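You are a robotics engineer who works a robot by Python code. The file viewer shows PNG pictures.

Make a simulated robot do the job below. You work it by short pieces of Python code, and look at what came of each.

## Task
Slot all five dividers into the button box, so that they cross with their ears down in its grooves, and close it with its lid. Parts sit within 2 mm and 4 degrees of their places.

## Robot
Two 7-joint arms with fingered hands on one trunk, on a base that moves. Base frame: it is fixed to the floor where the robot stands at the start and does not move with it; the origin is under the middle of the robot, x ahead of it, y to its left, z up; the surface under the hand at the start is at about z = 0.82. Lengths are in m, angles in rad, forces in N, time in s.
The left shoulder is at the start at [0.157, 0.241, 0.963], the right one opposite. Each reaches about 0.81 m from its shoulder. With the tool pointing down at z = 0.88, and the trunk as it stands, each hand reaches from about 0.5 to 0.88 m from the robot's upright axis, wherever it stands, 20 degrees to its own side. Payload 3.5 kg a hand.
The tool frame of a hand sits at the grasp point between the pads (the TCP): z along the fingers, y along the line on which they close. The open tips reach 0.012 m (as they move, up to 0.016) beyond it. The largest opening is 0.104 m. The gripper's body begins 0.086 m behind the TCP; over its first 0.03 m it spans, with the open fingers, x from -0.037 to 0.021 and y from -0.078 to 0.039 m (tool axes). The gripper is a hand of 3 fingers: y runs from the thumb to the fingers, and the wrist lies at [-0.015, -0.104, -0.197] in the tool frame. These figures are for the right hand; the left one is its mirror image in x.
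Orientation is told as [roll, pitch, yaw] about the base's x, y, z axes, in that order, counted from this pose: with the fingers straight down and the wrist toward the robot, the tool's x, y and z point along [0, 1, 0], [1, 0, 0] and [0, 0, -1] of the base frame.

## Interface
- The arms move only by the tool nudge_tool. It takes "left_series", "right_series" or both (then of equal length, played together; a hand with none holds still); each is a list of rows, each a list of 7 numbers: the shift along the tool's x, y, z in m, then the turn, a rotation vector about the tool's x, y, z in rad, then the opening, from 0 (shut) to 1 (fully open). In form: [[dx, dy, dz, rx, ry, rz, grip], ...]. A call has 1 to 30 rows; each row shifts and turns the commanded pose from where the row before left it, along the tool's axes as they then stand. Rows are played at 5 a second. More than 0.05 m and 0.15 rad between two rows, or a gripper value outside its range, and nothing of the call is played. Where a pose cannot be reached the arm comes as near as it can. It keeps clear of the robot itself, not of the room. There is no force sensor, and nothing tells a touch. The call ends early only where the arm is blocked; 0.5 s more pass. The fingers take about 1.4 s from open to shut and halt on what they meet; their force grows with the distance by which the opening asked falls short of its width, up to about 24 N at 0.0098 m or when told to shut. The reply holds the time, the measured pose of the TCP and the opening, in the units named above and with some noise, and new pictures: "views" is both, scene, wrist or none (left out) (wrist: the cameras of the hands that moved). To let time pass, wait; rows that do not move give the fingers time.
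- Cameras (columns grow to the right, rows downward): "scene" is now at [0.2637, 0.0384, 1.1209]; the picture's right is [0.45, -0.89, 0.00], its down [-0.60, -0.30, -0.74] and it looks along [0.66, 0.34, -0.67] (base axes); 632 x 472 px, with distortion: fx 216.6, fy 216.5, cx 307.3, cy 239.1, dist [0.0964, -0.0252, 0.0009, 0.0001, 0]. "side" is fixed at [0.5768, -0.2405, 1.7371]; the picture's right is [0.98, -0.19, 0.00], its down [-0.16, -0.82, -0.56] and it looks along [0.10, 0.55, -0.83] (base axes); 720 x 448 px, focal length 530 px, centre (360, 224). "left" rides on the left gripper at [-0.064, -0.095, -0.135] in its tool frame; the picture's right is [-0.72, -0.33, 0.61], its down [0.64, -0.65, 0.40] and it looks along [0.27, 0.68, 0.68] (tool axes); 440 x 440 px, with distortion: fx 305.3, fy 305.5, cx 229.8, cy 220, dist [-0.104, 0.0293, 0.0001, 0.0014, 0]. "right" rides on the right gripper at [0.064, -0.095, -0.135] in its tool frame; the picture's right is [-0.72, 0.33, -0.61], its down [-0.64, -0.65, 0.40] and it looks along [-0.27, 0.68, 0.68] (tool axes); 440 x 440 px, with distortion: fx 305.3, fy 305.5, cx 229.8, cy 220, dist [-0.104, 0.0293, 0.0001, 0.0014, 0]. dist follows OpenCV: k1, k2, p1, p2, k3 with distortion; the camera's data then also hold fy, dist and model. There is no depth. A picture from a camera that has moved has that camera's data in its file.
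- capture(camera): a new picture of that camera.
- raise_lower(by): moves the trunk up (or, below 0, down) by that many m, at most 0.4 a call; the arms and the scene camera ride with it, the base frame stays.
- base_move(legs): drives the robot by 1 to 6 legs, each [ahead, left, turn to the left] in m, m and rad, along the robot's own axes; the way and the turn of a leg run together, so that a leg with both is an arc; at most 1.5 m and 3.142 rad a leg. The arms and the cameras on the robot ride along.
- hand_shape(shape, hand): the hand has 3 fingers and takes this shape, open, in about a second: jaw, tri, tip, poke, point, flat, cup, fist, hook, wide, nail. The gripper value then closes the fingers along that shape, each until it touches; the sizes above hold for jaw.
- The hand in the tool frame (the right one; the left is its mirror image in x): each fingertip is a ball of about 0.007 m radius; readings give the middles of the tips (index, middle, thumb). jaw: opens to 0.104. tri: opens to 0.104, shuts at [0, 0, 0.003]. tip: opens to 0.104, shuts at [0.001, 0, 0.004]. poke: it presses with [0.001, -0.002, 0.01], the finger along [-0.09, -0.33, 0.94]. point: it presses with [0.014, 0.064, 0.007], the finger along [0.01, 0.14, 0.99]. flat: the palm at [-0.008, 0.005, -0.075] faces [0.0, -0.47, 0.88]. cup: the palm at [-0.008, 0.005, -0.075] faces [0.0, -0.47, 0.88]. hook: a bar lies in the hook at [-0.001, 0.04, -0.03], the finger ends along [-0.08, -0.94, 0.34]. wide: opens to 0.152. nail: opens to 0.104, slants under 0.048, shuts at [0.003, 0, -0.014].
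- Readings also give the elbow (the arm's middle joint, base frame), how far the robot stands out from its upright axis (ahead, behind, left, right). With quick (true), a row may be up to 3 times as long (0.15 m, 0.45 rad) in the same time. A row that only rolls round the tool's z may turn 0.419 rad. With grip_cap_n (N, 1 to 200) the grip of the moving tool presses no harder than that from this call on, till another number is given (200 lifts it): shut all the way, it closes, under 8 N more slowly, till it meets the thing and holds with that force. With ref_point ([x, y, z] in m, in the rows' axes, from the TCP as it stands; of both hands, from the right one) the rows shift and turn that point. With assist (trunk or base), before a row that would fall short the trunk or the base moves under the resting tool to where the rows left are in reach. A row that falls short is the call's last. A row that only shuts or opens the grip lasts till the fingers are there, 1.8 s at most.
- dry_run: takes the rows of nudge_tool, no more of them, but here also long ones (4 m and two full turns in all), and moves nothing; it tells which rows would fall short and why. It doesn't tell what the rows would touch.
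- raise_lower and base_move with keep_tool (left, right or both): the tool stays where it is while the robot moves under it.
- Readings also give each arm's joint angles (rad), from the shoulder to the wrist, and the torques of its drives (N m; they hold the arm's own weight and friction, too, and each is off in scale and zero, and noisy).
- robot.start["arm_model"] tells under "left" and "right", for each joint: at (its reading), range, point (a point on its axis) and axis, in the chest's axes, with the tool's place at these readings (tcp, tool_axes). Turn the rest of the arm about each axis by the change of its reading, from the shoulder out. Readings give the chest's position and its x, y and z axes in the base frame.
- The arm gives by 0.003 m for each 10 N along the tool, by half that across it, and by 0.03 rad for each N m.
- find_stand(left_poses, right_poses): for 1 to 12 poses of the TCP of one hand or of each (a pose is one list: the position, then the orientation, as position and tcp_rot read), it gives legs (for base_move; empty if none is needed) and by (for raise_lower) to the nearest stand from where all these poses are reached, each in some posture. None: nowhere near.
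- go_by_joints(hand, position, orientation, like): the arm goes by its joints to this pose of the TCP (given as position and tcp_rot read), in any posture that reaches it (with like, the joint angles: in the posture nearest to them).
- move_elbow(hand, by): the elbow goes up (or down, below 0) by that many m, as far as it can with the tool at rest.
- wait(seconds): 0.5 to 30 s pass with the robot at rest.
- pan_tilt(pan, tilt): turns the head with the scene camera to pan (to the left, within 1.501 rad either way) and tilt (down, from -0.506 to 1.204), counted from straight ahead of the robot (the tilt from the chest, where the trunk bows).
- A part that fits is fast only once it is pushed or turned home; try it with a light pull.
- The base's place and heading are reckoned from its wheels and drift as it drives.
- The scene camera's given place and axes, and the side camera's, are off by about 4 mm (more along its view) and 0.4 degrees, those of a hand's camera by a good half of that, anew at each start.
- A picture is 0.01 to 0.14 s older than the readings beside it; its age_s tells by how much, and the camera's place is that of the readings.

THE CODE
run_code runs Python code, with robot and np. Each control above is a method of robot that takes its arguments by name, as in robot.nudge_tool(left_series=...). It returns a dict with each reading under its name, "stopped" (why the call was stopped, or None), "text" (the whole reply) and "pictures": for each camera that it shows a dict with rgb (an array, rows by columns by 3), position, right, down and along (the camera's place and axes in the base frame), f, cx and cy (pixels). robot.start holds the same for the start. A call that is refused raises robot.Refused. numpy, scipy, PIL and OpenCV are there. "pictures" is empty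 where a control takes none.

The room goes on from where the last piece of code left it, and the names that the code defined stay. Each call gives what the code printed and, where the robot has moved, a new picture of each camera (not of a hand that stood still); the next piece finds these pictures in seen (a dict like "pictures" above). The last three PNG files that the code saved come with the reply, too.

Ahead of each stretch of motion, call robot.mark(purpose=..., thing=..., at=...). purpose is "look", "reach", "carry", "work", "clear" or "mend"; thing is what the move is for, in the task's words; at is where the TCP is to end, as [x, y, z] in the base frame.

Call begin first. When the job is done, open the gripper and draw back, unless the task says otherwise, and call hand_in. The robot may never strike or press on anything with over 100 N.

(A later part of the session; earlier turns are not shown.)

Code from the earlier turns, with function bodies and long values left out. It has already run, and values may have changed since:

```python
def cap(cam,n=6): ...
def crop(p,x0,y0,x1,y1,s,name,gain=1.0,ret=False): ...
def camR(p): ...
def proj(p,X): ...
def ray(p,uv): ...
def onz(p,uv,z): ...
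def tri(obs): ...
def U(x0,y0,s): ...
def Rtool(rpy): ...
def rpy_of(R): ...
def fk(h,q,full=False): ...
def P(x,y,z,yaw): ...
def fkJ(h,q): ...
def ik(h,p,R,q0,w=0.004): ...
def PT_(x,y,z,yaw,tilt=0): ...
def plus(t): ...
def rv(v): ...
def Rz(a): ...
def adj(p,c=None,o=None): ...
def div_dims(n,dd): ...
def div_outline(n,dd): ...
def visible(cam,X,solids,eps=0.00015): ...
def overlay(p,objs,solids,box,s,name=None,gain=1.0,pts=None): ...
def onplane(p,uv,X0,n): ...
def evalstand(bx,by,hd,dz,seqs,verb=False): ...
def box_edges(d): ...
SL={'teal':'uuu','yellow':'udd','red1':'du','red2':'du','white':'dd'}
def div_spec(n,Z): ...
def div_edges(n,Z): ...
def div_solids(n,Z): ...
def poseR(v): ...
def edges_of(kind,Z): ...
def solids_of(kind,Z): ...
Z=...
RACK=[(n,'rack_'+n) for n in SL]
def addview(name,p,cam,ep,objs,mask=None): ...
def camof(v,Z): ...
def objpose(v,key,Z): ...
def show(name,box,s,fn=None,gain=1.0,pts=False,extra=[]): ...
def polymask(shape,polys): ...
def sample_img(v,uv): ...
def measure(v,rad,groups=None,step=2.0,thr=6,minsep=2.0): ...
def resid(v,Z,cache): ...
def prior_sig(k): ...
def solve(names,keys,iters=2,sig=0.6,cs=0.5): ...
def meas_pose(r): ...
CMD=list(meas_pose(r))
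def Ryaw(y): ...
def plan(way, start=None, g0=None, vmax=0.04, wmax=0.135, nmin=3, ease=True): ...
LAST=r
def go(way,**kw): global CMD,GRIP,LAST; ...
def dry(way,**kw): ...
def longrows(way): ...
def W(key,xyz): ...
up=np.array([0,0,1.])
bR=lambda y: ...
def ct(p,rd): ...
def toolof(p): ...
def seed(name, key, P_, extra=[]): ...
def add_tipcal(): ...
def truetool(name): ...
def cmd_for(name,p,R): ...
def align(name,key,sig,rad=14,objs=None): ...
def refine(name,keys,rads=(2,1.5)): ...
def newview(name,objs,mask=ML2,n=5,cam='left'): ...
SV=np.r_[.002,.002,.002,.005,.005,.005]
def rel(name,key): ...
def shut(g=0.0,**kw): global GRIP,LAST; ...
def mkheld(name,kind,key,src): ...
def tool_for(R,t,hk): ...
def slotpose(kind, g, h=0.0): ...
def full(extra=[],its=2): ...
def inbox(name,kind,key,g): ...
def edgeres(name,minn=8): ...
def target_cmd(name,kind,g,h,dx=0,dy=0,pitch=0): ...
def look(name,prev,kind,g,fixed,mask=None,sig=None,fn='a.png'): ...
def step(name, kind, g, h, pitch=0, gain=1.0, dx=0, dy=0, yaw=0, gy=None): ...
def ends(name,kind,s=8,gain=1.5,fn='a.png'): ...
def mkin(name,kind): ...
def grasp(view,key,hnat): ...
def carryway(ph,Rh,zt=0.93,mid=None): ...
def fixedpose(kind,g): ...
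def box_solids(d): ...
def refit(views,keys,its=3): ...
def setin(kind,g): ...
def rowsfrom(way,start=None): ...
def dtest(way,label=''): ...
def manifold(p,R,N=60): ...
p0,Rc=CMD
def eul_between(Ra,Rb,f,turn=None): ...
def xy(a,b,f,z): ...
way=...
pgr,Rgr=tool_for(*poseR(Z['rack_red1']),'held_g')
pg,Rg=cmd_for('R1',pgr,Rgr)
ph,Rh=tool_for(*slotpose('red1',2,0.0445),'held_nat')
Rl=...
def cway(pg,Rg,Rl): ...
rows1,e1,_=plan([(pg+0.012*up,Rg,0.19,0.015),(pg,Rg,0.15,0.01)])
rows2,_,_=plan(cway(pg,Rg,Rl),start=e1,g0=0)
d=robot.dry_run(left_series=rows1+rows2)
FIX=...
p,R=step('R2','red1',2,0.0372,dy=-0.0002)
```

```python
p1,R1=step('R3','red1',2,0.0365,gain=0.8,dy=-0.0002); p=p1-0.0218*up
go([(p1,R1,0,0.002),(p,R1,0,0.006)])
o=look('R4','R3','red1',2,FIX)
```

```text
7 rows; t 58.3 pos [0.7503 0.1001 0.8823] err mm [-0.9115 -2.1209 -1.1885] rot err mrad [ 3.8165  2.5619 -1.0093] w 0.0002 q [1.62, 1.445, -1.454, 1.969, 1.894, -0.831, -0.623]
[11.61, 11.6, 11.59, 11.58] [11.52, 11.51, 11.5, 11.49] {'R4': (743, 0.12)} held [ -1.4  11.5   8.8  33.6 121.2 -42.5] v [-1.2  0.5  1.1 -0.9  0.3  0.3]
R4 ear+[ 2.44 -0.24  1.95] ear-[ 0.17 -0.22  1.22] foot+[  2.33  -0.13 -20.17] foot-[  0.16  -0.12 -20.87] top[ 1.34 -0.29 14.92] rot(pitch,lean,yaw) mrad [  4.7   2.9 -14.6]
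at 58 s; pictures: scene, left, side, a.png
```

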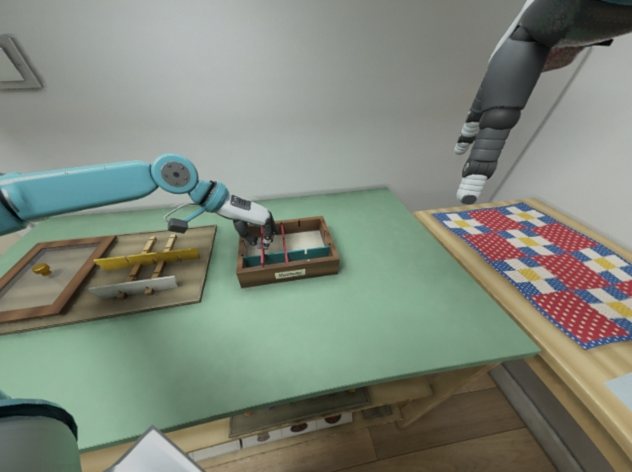

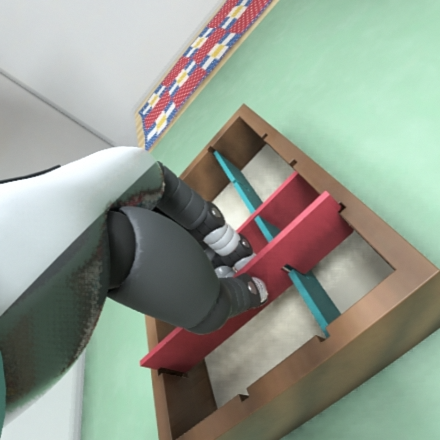

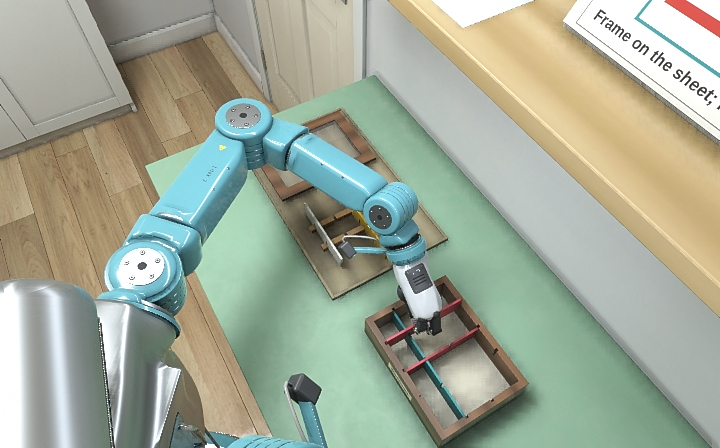

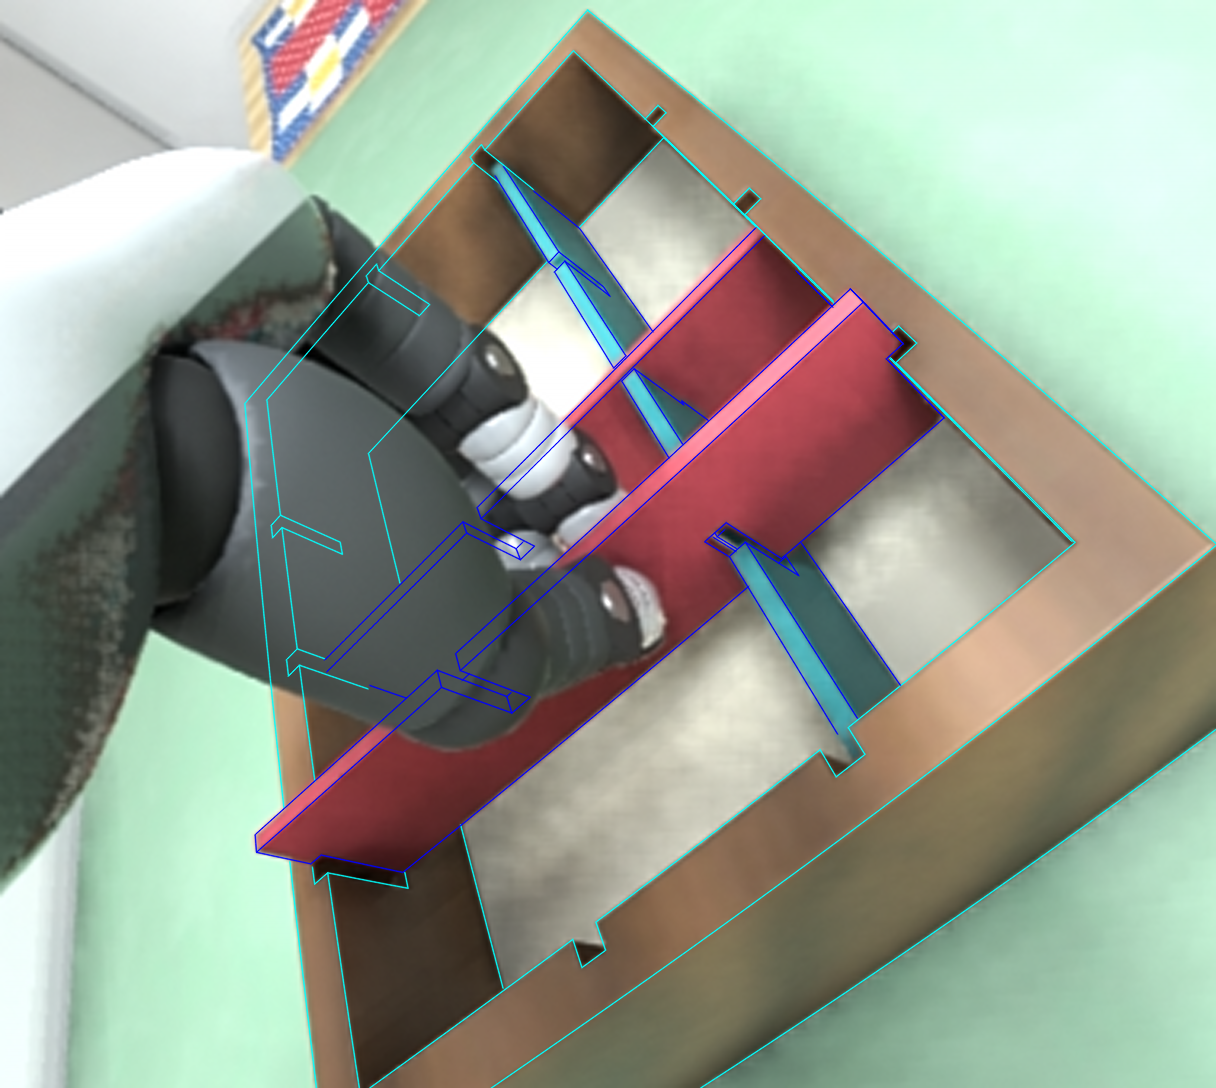

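```python
p1,R1=step('R4','red1',2,0.0145,gain=1.0,dy=-0.0002,pitch=0.005,yaw=0.002)
go([(p1,R1,0,0.0008),(p1-0.0028*up,R1,0,0.0015)],ease=False)
o=look('R5','R4','red1',2,FIX,fn=None); ends('R5','red1',7)
```

```text
4 rows; t 59.3 pos [0.7513 0.1017 0.8809] err mm [ 0.4103 -1.6081  0.6265] rot err mrad [-0.5633  2.7379 -0.7675] w 0.0002 q [1.611, 1.456, -1.456, 1.976, 1.888, -0.81, -0.613]
[11.7, 11.7, 11.68, 11.68] [11.26, 11.26, 11.25, 11.24] {'R5': (766, 0.13)} held [ -1.4  11.5   8.8  33.  120.1 -42.2] v [-2.3 -0.7  0.7 -0.2  0.3  0.7]
R5 ear+[-0.34 -0.37  0.39] ear-[-0.03 -0.36 -0.23] foot+[ -0.19  -0.28 -21.73] foot-[  0.11  -0.28 -22.32] top[-0.27 -0.42 13.41] rot(pitch,lean,yaw) mrad [ 4.  -6.4  2. ]
at 59 s; pictures: scene, side, a.png
```

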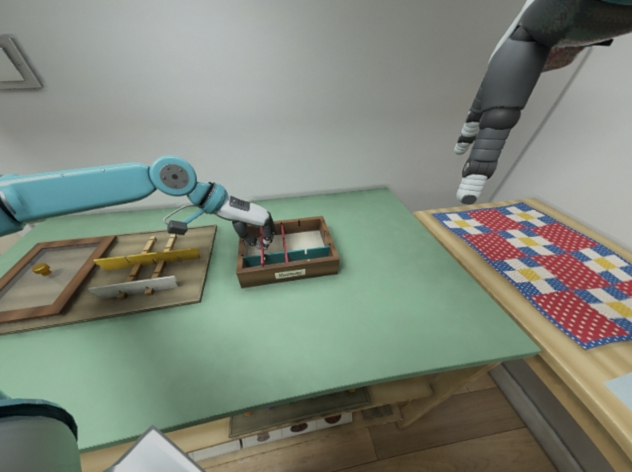

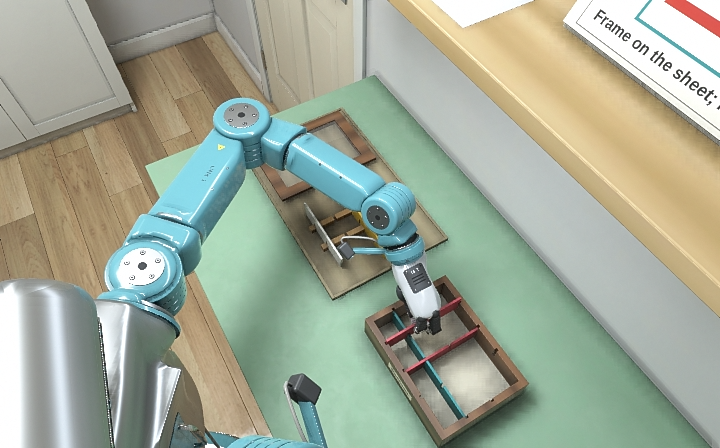

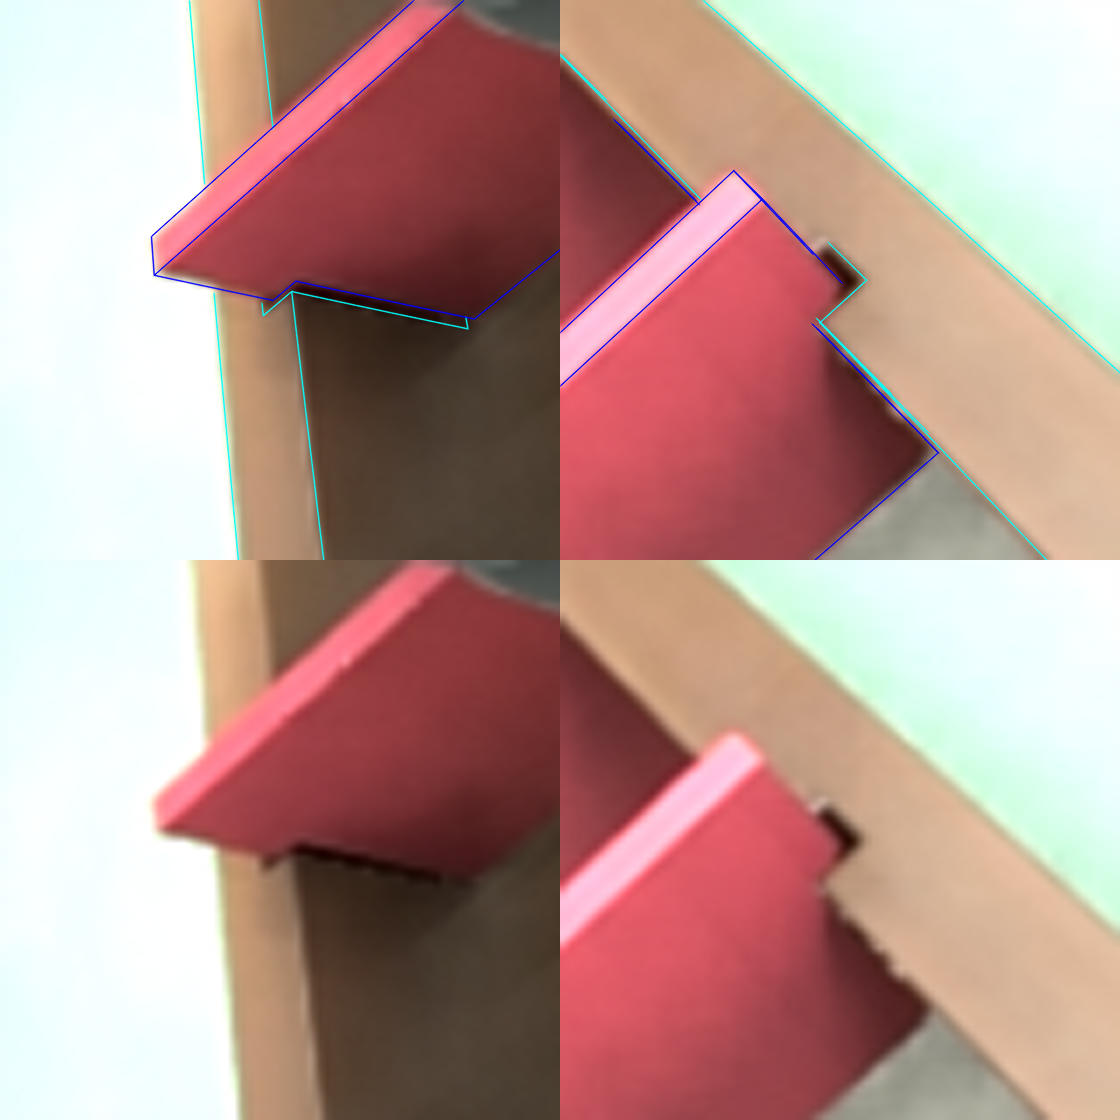

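```python
p0,Rc=CMD
go([(p0-0.007*up,Rc,0,0.002)],ease=False)
o=look('R6','R5','red1',2,FIX,fn='a.png')
```

```text
4 rows; t 60.5 pos [0.7497 0.1018 0.8732] err mm [-1.1897 -1.5081 -0.0735] rot err mrad [-0.5633  2.7379 -0.7675] w 0.0002 q [1.593, 1.456, -1.464, 1.976, 1.885, -0.789, -0.623]
[11.1, 11.1, 11.1, 11.1] [11.65, 11.63, 11.63, 11.61] {'R6': (761, 0.1)} held [ -1.7  11.7   9.2  28.2 119.7 -50.6] v [-1.2  0.4  0.9  1.  -0.3 -1.2]
R6 ear+[-0.9  -0.45 -8.45] ear-[-1.38 -0.45 -7.53] foot+[ -0.79  -0.58 -30.53] foot-[ -1.25  -0.58 -29.65] top[-1.21 -0.37  5.35] rot(pitch,lean,yaw) mrad [-5.9 -5.4 -3. ]
at 60 s; pictures: scene, left, side, a.png
```

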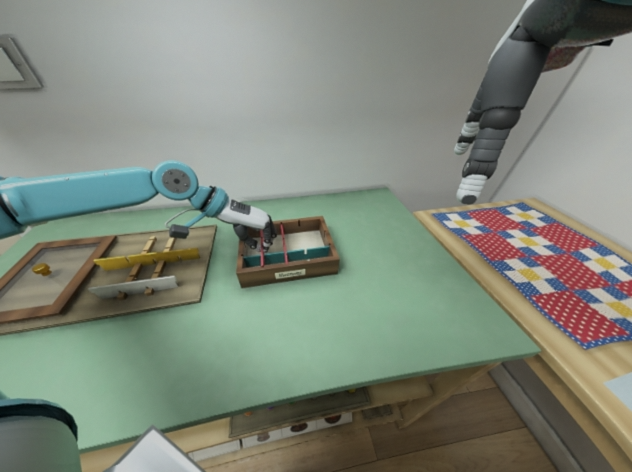

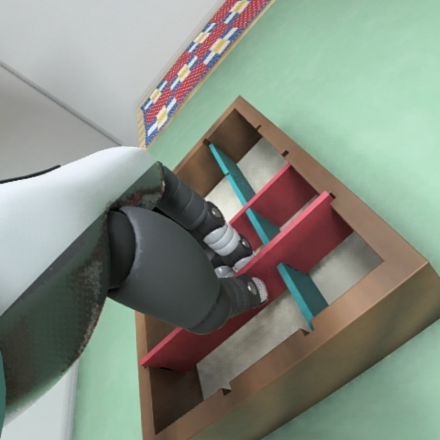

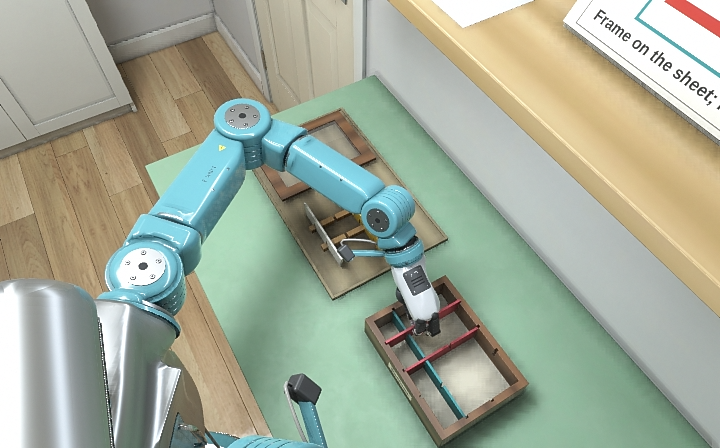

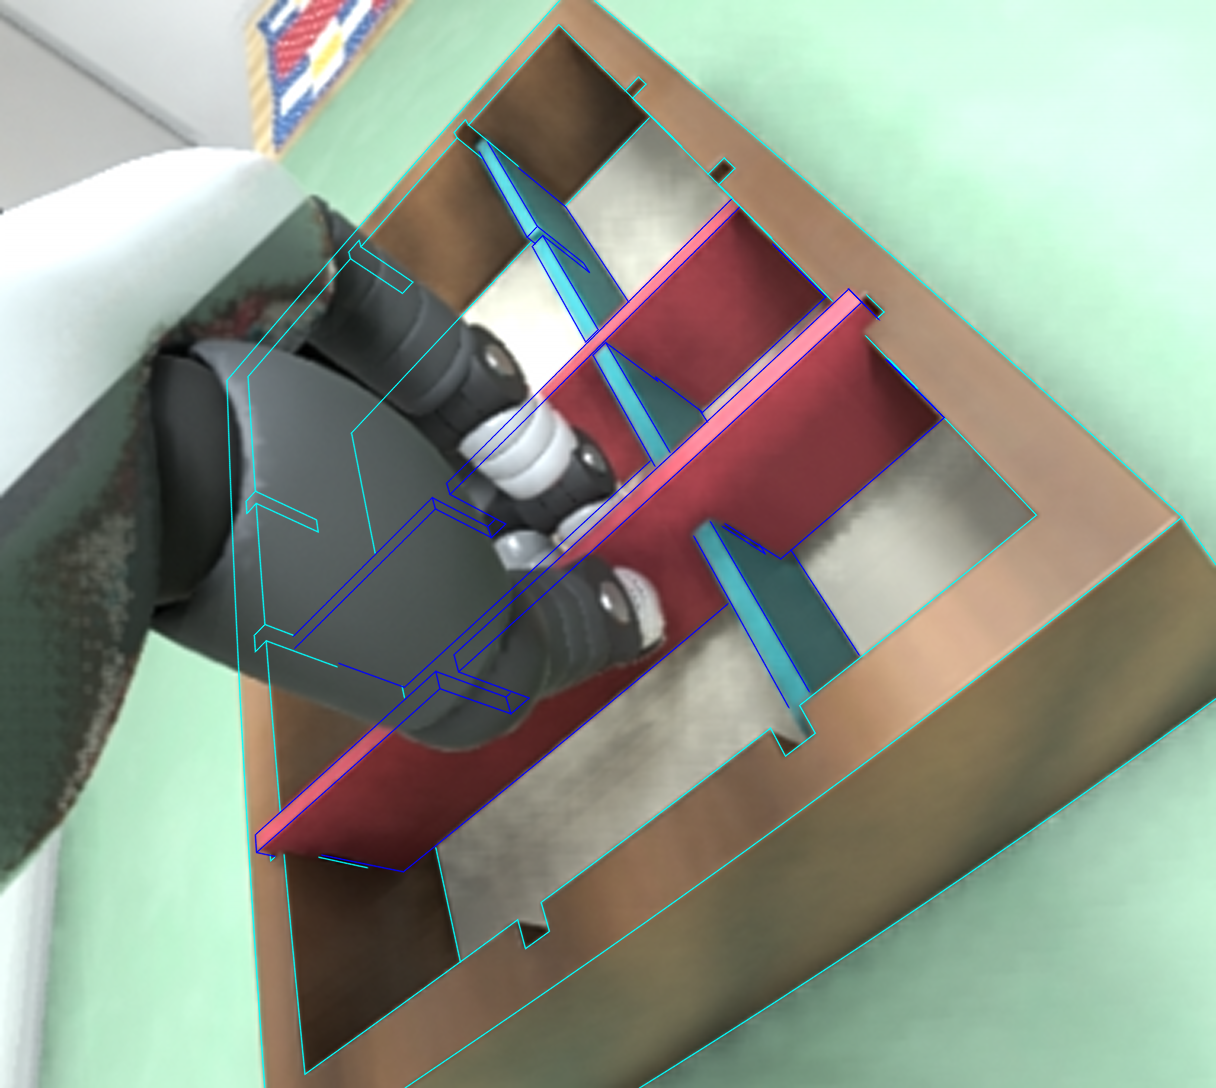

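```python
p,R=step('R6','red1',2,-0.0094,pitch=-0.002,gain=0.45,dy=-0.0002)
go([(p,R,0,0.004)])
o=look('R7','R6','red1',2,FIX,fn='a.png'); print(LAST['left_joint torques'])
# plan for yellow
Z['held_y']=np.array([0.0,0.0,0.008,0,0,0])
def heldflip(y,yaw,lean,pitch=0): return np.array([0.0,y,0.0083,np.pi+yaw,-lean,-pitch])
Z['held_y']=heldflip(-0.0175,-0.02,0.075)
pgr,Rgr=tool_for(*poseR(Z['rack_yellow']),'held_y'); pb,Rb_=tool_for(*slotpose('yellow',1,-0.008),'held_y')
print('TCP in box frame',(pb-Z['box'][:3])@Rz(Z['box'][3])*1000,rpy_of(Rgr),rpy_of(Rb_))
p0,Rc=CMD
for ln in (0.0,0.06,0.12):
    Z['held_t']=heldflip(-0.0175,-0.02,ln); pb,Rb_=tool_for(*slotpose('yellow',1,-0.008),'held_t')
    way=[(p0+0.045*up,Rc,.2),(pgr+0.03*up,Rgr,.2),(pgr,Rgr,.2),(pgr+0.05*up,Rgr,0),((pb+pgr)/2+0.075*up,Rz(-np.pi/2)@Rgr,0),(pb+0.07*up,Rz(0.3)@Rb_,0),(pb+0.053*up,Rb_,0)]
    for ax in np.eye(3):
        for s in(1,-1): way.append((pb+0.047*up,rv(ax*s*0.06)@Rb_,0))
    dtest(way+[(pb+0.047*up,Rb_,0),(pb,Rb_,0)],f'lean {ln}')
    cpn=np.array(LAST['chest position']); cRn=np.array(LAST['chest axes']).T
    for hh in (0.053,0):
        q,e,m=ik('left',cRn.T@(pb+hh*up-cpn),cRn.T@Rb_,[1.96,0.39,-1.95,0.71,2.41,-1.9,-2.24],w=0.001); print('   ',hh,q.round(2),round(e,4),round(m,2))
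```

```text
6 rows; t 61.7 pos [0.7508 0.1021 0.8591] err mm [-0.2611 -0.6975  0.6245] rot err mrad [-4.1571  5.6406 -2.1506] w 0.0002 q [1.566, 1.449, -1.477, 1.969, 1.876, -0.754, -0.639]
[11.24, 11.21, 11.19, 11.18] [11.52, 11.51, 11.5, 11.49] {'R7': (796, 0.12)} held [ -1.2  11.7   8.7  25.7 121.7 -46.6] v [-1.7 -0.1 -0.1  0.3  0.6  0.9]
R7 ear+[  0.51  -0.5  -20.84] ear-[ -0.3  -0.5 -20.7] foot+[  0.57  -0.52 -42.94] foot-[ -0.2   -0.52 -42.81] top[ 0.06 -0.49 -7.43] rot(pitch,lean,yaw) mrad [-0.9 -3.6 -5.2]
[6.35, 2.04, 6.77, 0.25, 0.15, 0.29, -0.02]
TCP in box frame [ 17.7231 -17.4965 -16.3029] [-0.0018 -0.0743  0.3611] [-0.0015 -0.075  -2.7798]
lean 0.0 every row is in reach
    0.053 [ 1.98  0.52 -1.94  0.81  2.39 -1.86 -2.18] 0.0 0.14
    0 [ 1.86  0.53 -1.89  0.8   2.32 -1.8  -2.21] 0.0 0.21
lean 0.06 every row is in reach
    0.053 [ 1.95  0.48 -1.95  0.69  2.44 -1.94 -2.23] 0.0 0.07
    0 [ 1.84  0.47 -1.9   0.67  2.37 -1.87 -2.27] 0.0 0.13
lean 0.12 every row is in reach
    0.053 [ 1.94  0.4  -2.1   0.53  2.58 -2.01 -2.31] 0.0001 0.0
    0 [ 1.8   0.39 -1.92  0.49  2.41 -1.97 -2.34] 0.0 0.04
at 62 s; pictures: scene, left, side, a.png
```

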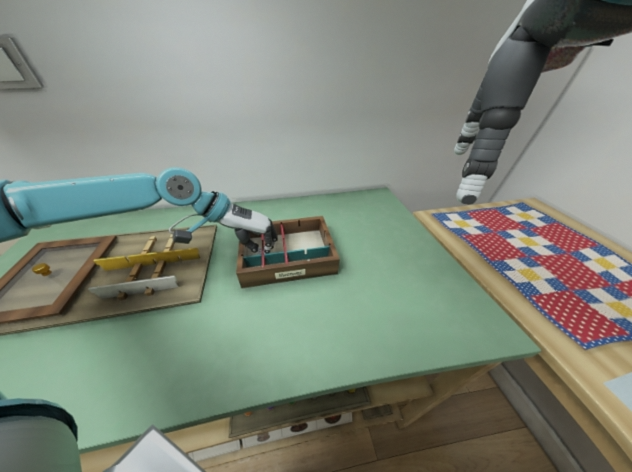

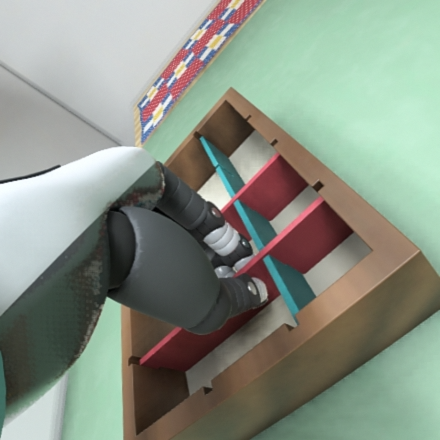

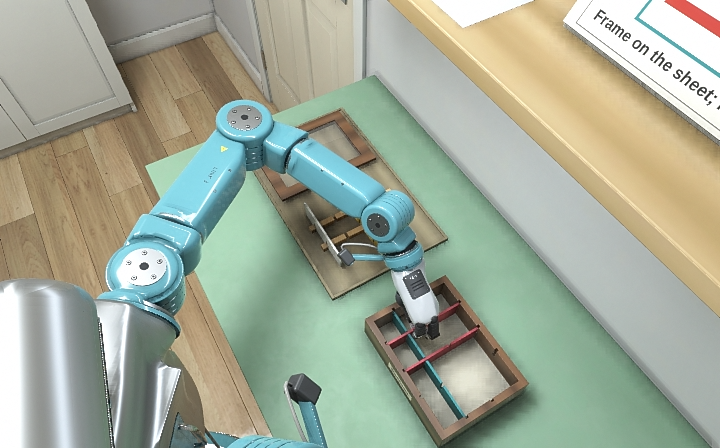

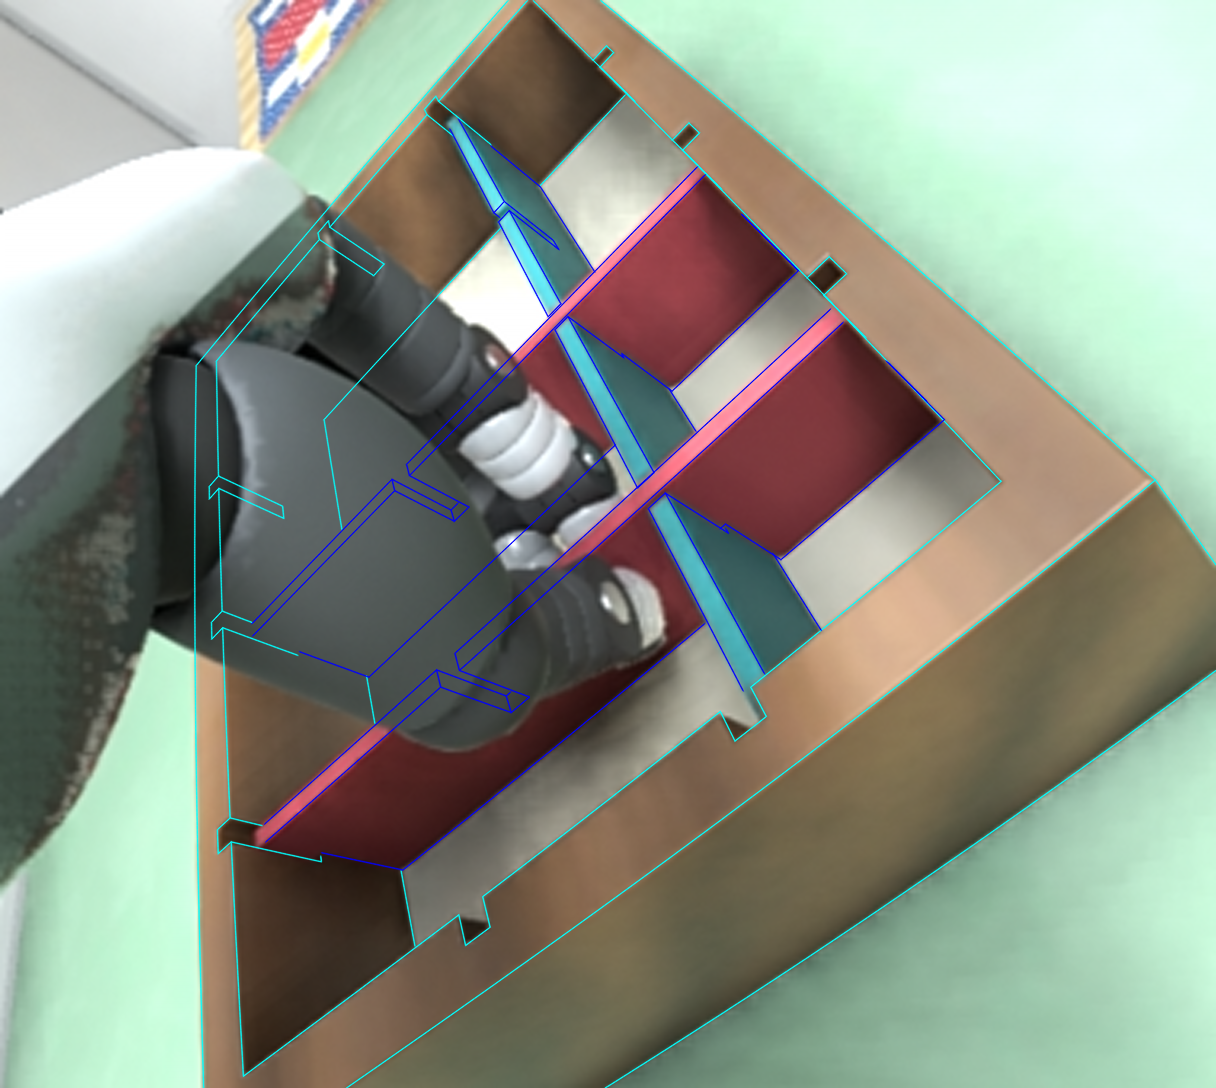

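```python
for gy_ in (-0.0175,0.034):
  for ln in (0.06,0.12):
    Z['held_t']=heldflip(gy_,-0.02,ln); pb,Rb_=tool_for(*slotpose('yellow',1,-0.008),'held_t')
    print(gy_,ln,((pb-Z['box'][:3])@Rz(Z['box'][3])*1000).round(1))
    for hh in (0.07,0.053,0):
        q,e,m=ik('left',cRn.T@(pb+hh*up-cpn),cRn.T@Rb_,[1.96,0.39,-1.95,0.71,2.41,-1.9,-2.24],w=0.001); print('   ',hh,q.round(2),round(e,4),round(m,2))
Z['held_y']=heldflip(0.034,-0.01,0.03); Z['held_y2']=heldflip(0.034,-0.01,0.08)
pgr,Rgr=tool_for(*poseR(Z['rack_yellow']),'held_y'); pb,Rb_=tool_for(*slotpose('yellow',1,-0.008),'held_y2')
way=[(p0+0.045*up,Rc,.2),(pgr+0.03*up,Rgr,.2),(pgr,Rgr,.2),(pgr+0.05*up,Rgr,0),((pb+pgr)/2+0.075*up,Rz(-np.pi/2)@Rgr,0),(pb+0.07*up,Rz(0.3)@Rb_,0),(pb+0.053*up,Rb_,0)]
for ax in np.eye(3):
    for s in(1,-1): way.append((pb+0.047*up,rv(ax*s*0.06)@Rb_,0))
dtest(way+[(pb+0.047*up,Rb_,0),(pb,Rb_,0)],'y=34'); print(pgr,pb)
```

```text
-0.0175 0.06 [ 17.8 -17.5 -16.3]
    0.07 [ 1.98  0.47 -1.97  0.68  2.46 -1.96 -2.22] 0.0 0.04
    0.053 [ 1.95  0.48 -1.95  0.69  2.44 -1.94 -2.23] 0.0 0.07
    0 [ 1.84  0.47 -1.9   0.67  2.37 -1.87 -2.27] 0.0 0.13
-0.0175 0.12 [ 17.3 -17.5 -16.3]
    0.07 [ 2.02  0.36 -2.33  0.53  2.78 -2.01 -2.36] 0.0003 0.0
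    0.053 [ 1.94  0.4  -2.1   0.53  2.58 -2.01 -2.31] 0.0001 0.0
    0 [ 1.8   0.39 -1.92  0.49  2.41 -1.97 -2.34] 0.0 0.04
0.034 0.06 [ 16.8  34.  -16.2]
    0.07 [ 2.05  0.67 -2.01  0.94  2.45 -1.91 -2.19] 0.0 0.1
    0.053 [ 2.01  0.67 -1.98  0.95  2.42 -1.88 -2.2 ] 0.0 0.12
    0 [ 1.89  0.67 -1.93  0.93  2.36 -1.81 -2.24] 0.0 0.19
0.034 0.12 [ 16.3  34.  -16.2]
    0.07 [ 2.02  0.63 -2.02  0.84  2.5  -1.97 -2.23] 0.0 0.04
    0.053 [ 1.98  0.63 -2.    0.85  2.47 -1.94 -2.24] 0.0 0.06
    0 [ 1.86  0.63 -1.95  0.83  2.41 -1.88 -2.29] 0.0 0.13
y=34 every row is in reach
[0.7097 0.3372 0.853 ] [0.7874 0.089  0.8593]
at 62 s; pictures: scene, side
```

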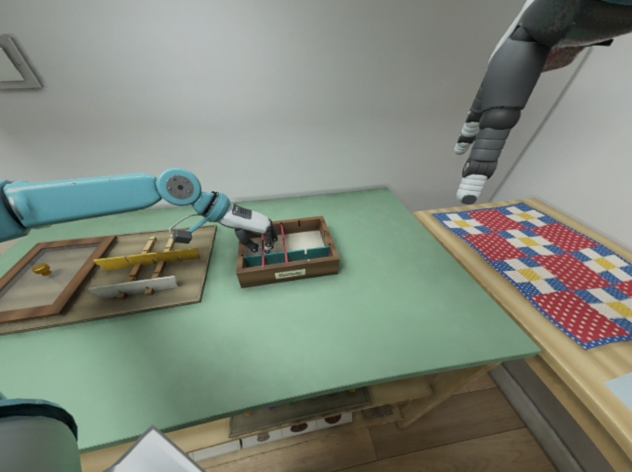

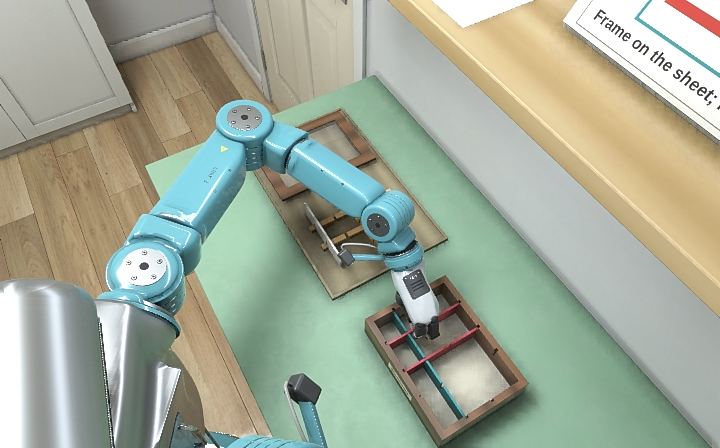

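```python
mkin('R7','red1'); setin('red1',2)
Z['held_y']=heldflip(0.034,-0.01,0.0); Z['held_y'][0]=-0.0006
pgr,Rgr=tool_for(*poseR(Z['rack_yellow']),'held_y'); p0,Rc=CMD
way=[(p0+0.03*up,Rc,0.2,0.02),(xy(p0,pgr,0.06,0.906),eul_between(Rc,Rgr,0.08),0.2),(xy(p0,pgr,0.55,0.91),eul_between(Rc,Rgr,0.55),0.2),(xy(p0,pgr,0.92,0.898),eul_between(Rc,Rgr,0.92),0.2),(pgr+0.031*up,Rgr,0.2,0.025)]
d=dry(way,g0=0.2)
if 'every row' in d['text']:
    robot.mark(purpose='clear',thing='near red short divider',at=list(map(float,p0+0.045*up)))
    shut(0.2)
    robot.mark(purpose='reach',thing='yellow long divider',at=list(map(float,pgr)))
    go(way)
    RK=[o for o in RACK if o[0] in('yellow','white')]
    newview('Y1',RK); print(align('Y1','v_Y1',SV*1.5,rad=18),refine('Y1',['v_Y1'])[0],Z['v_Y1']*1000,rel('Y1','rack_yellow'))
    show('Y1',(60,130,440,440),3.2,'a.png')
```

```text
16 every row is in reach
left fingertips at the last pose, as now bent (base frame): [[0.716, 0.332, 0.879], [0.711, 0.347, 0.879], [0.702, 0.333, 0.881]]
t 63.0 w 0.0205 [[-0.0065, 0.0181, 0.0044], [0.0114, 0.0167, 0.0038], [0.0001, -0.0179, 0.0025]] None
16 rows; t 66.7 pos [0.7097 0.3363 0.8831] err mm [-0.2933 -1.035  -0.8489] rot err mrad [0.144  0.3923 4.0098] w 0.0213 q [1.66, 1.963, -1.517, 2.265, 0.99, -1.14, 1.119]
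[10.86, 10.85, 10.84, 10.83] {'Y1': (257, 0.11)} [ 0.6711  1.5552 -0.211   2.5216 -1.6166  0.9902] (array([-0.5965, 34.737 , 20.8403]), array([   -1.1285,    -3.5844, -3132.1307]))
at 67 s; pictures: scene, left, side, a.png
```

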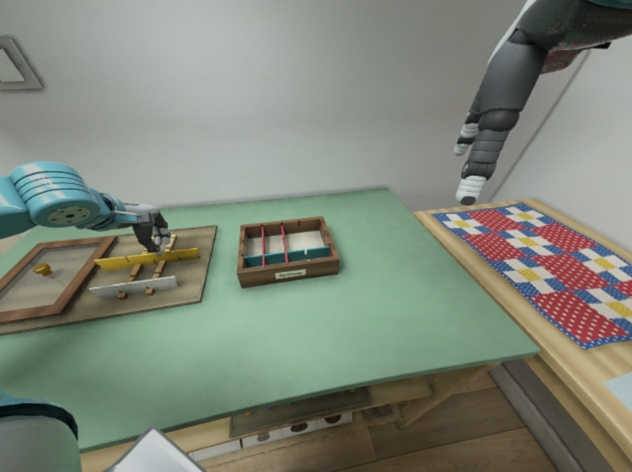

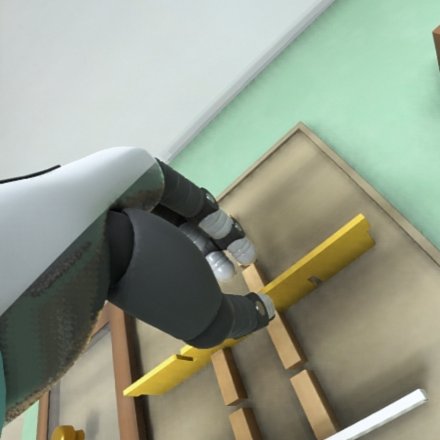

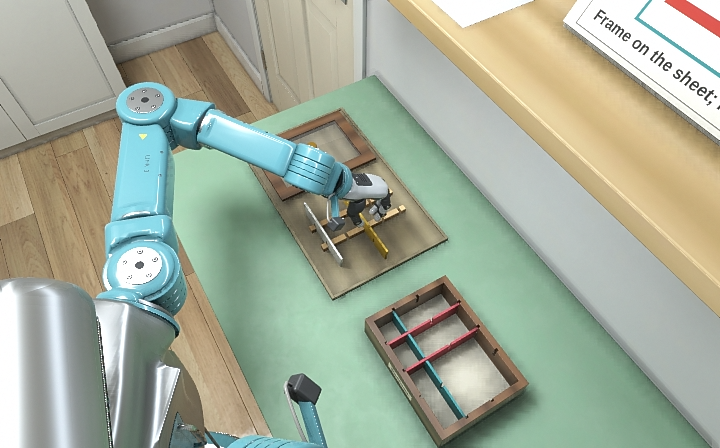

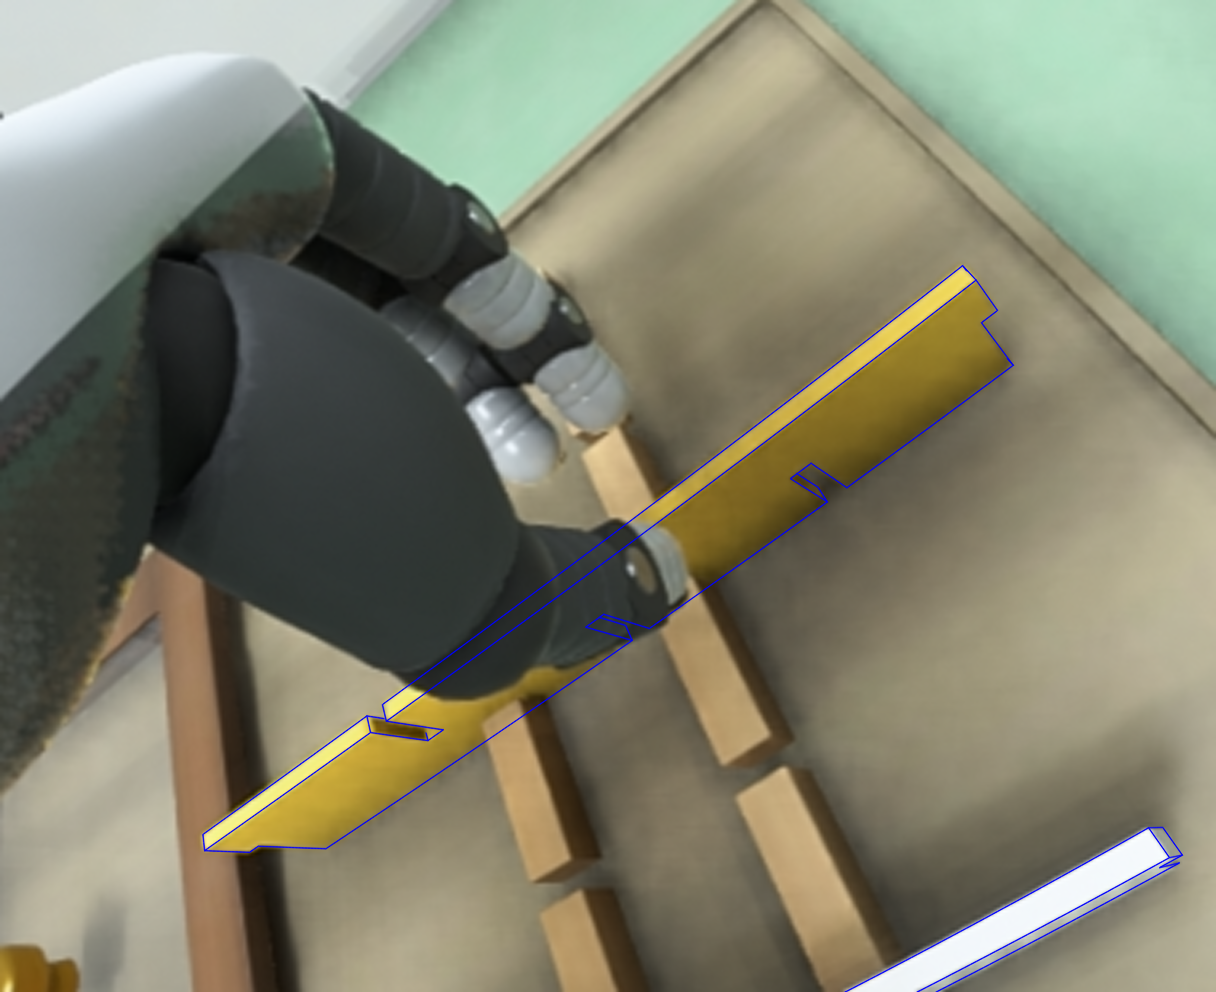

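```python
pgr,Rgr=tool_for(*poseR(Z['rack_yellow']),'held_y'); pg,Rg=cmd_for('Y1',pgr,Rgr)
Z['held_y2']=heldflip(0.034,-0.01,0.065,-0.015)
ph,Rh=tool_for(*slotpose('yellow',1,0.047),'held_y2')
tn=(rpy_of(Rh)[2]-rpy_of(Rg)[2])%(2*np.pi)-2*np.pi; print(tn)
cw=[(pg+0.014*up,Rg,0,0.01),(pg+0.05*up,Rg,0,0.025),(xy(pg,ph,0.12,0.928),eul_between(Rg,Rh,0.14,tn),0),(xy(pg,ph,0.55,0.935),eul_between(Rg,Rh,0.55,tn),0),(xy(pg,ph,0.93,0.925),eul_between(Rg,Rh,0.93,tn),0),(ph,Rh,0,0.025)]
rows1,e1,_=plan([(pg+0.014*up,Rg,0.19,0.015),(pg,Rg,0.15,0.01)]); rows2,_,_=plan(cw,start=e1,g0=0,wmax=0.147); print(len(rows2))
d=dtest([(pg,Rg,0.15)]+[w[:3] for w in cw])
if 'every row' in d['text']:
    go([(pg+0.014*up,Rg,0.19,0.015),(pg,Rg,0.15,0.01)]); shut()
    robot.mark(purpose='carry',thing='yellow long divider',at=list(map(float,tool_for(*slotpose('yellow',1,-0.008),'held_y2')[0])))
    go(cw,wmax=0.147)
    FIX=[('box','box'),('teal','in_teal'),('red2','in_red2'),('red1','in_red1')]
    o=look('Y2','y2','yellow',1,FIX,sig=np.r_[.002,.002,.002,.04,.06,.04])
```

```text
-3.1423047234535577
33
 every row is in reach
5 rows; t 68.1 pos [0.708  0.3379 0.8543] err mm [-2.052  -0.2375 -0.5081] rot err mrad [-2.7857  5.0856  1.4751] w 0.0156 q [1.623, 1.95, -1.592, 2.248, 0.913, -1.063, 1.171]
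t 69.2 w 0.0002 [[-0.0064, 0.0052, 0.0037], [0.0108, 0.0075, 0.0037], [-0.0003, -0.0079, 0.0035]] None
33 rows; t 76.6 pos [0.7874 0.0891 0.9146] err mm [-0.1338  0.1363  0.8354] rot err mrad [0.9959 1.2826 2.6832] w 0.0002 q [1.799, 0.7, -1.508, 0.937, 2.142, -2.021, -2.094]
[11.13, 11.11, 11.11, 11.04] [11.3, 11.28, 11.28, 11.27] {'Y2': (873, 0.17)} held [   0.3   32.9    8.2 3116.6  -70.2    7. ] v [-1.5  1.6  1.6 -1.  -3.   0.6]
Y2 ear+[ 1.32  0.11 30.64] ear-[-1.35  0.14 32.69] foot+[ 1.29 -0.1   8.57] foot-[-1.3  -0.07 10.56] top[-0.02  0.25 45.  ] rot(pitch,lean,yaw) mrad [ -9.5  -0.6 -12.4]
at 77 s; pictures: scene, left, side, a.png
```

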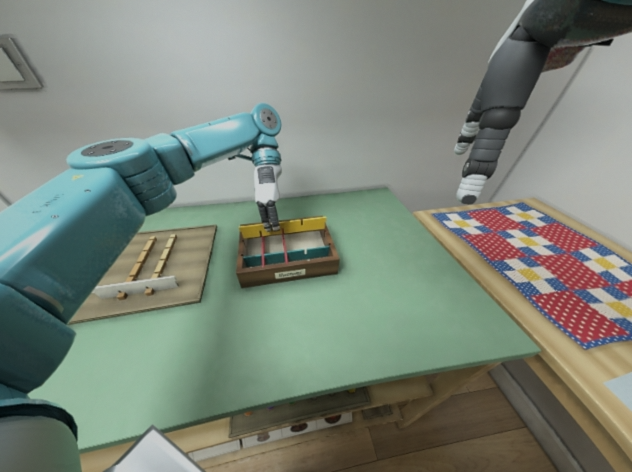

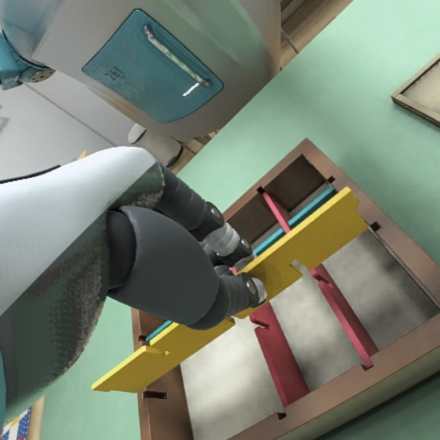

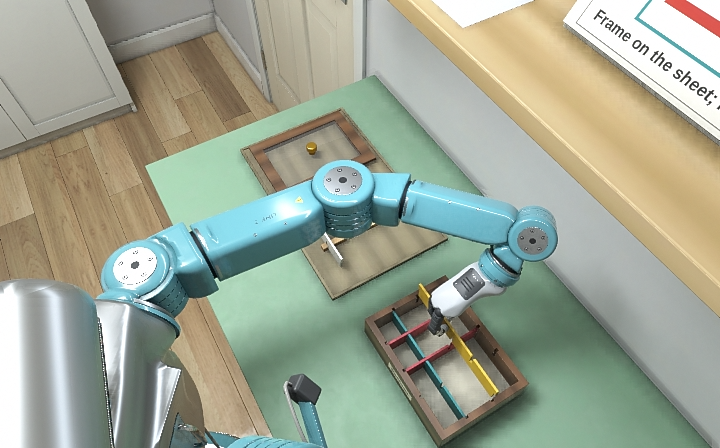

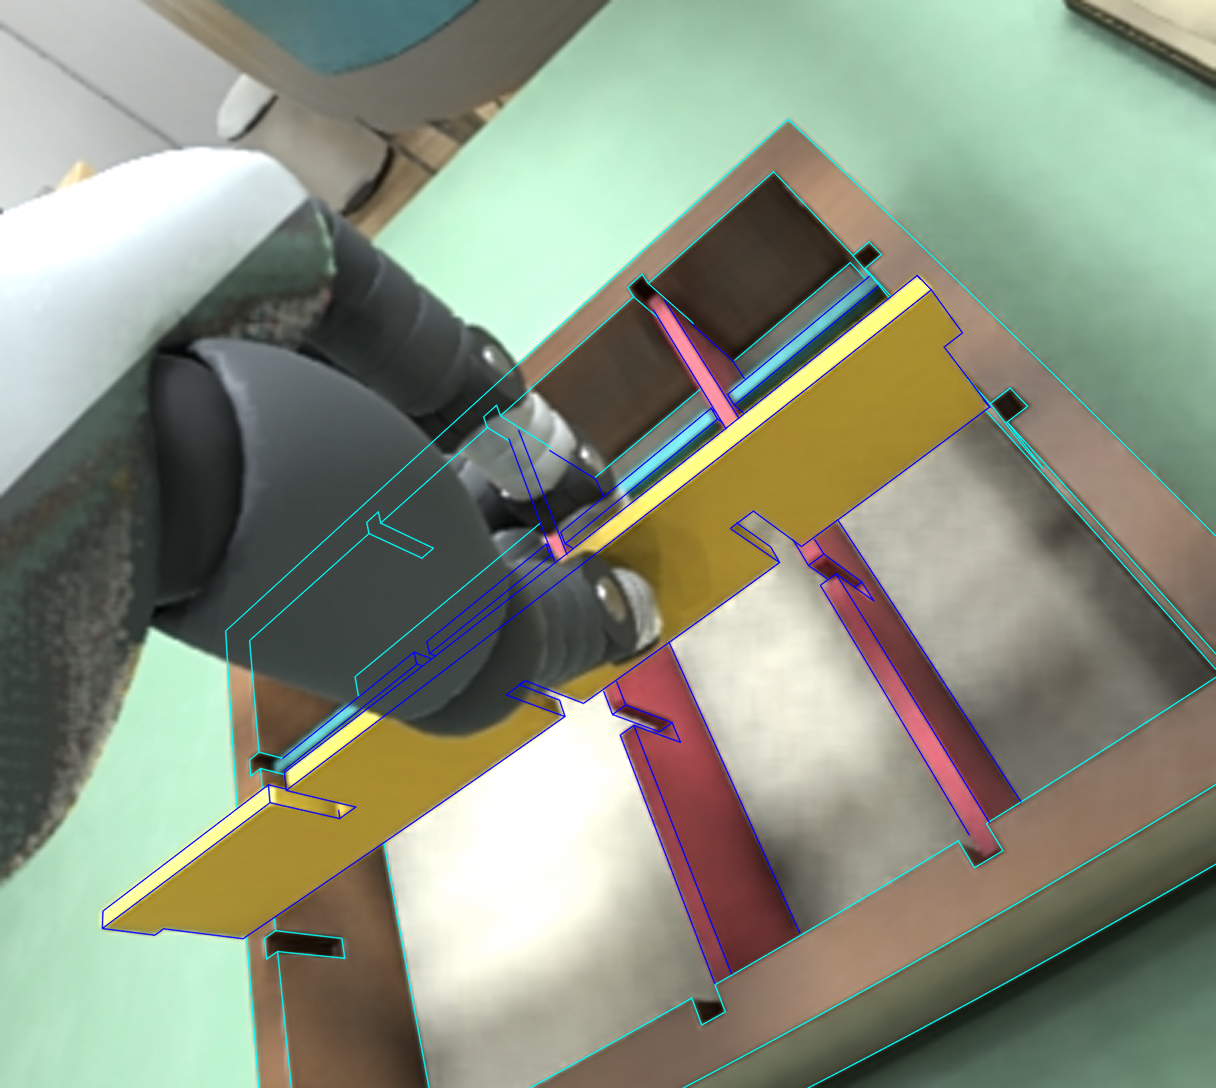

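```python
refit(['Y2'],['in_teal','in_red2','in_red1']); fixedpose('teal',0); fixedpose('red2',1); fixedpose('red1',2); inbox('Y2','yellow','held_Y2',1)
def crossing(fk,ak,g):
    # where the fixed divider's slot lies, in the frame of the slot pose of the one to be put in (lateral, lengthwise), at top and half height
    R,t=poseR(Z['in_'+fk[0]]); Rs,ts=slotpose(ak,g); Rf,tf=slotpose(*fk)
    y=Z['bd'][8+g] if len(SL[fk[0]])==2 else Z['bd'][10+g]
    a=[((R@np.array([0,y,z])+t-(Rf@np.array([0,y,0])+tf))@Rs*1000)[:2].round(2) for z in (0,-0.018)]
    print(fk[0],'slot offset (lat,len) top',a[0],'half',a[1])
crossing(('red2',1),'yellow',1); crossing(('red1',2),'yellow',1)
p,R=step('Y2','yellow',1,0.0372,gain=0.9)
go([(p,R,0,0.004)],nmin=3)
o=look('Y3','Y2','yellow',1,FIX)
```

```text
teal in box: offs mm [-0.82  0.   -8.19] rot [-0.  10.7 -1.3]
red2 in box: offs mm [-0.09 -0.52 -8.2 ] rot [ 0.   1.4 -0.2]
red1 in box: offs mm [ 0.41 -0.41 -8.2 ] rot [-0.  -2.  -1.8]
Y2 ear+[ 1.26  0.03 30.71] ear-[-1.3   0.06 32.66] foot+[ 1.23 -0.17  8.64] foot-[-1.25 -0.14 10.52] top[-0.02  0.17 45.02] rot(pitch,lean,yaw) mrad [ -9.   -0.6 -11.9]
red2 slot offset (lat,len) top [-0.52  0.09] half [-0.52  0.11]
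red1 slot offset (lat,len) top [-0.41 -0.44] half [-0.41 -0.47]
4 rows; t 77.8 pos [0.7878 0.0876 0.9042] err mm [ 0.5481 -1.1636 -2.0384] rot err mrad [ 2.6837 -0.5291  0.3224] w 0.0002 q [1.784, 0.698, -1.508, 0.941, 2.135, -2.007, -2.086]
[10.93, 10.84, 10.82, 10.8] [11.01, 11.01, 10.99, 10.97] {'Y3': (899, 0.12)} held [   0.7   32.8    8.  3104.8  -72.2   10.9] v [-1.8  1.5 -0.  -1.3 -3.5 -0.9]
Y3 ear+[ 1.03 -0.01 23.28] ear-[-2.13  0.01 22.3 ] foot+[1.06 0.09 1.16] foot-[-1.99  0.11  0.22] top[-0.6  -0.06 36.13] rot(pitch,lean,yaw) mrad [  4.5  -3.9 -14.7]
at 78 s; pictures: scene, left, side, a.png
```

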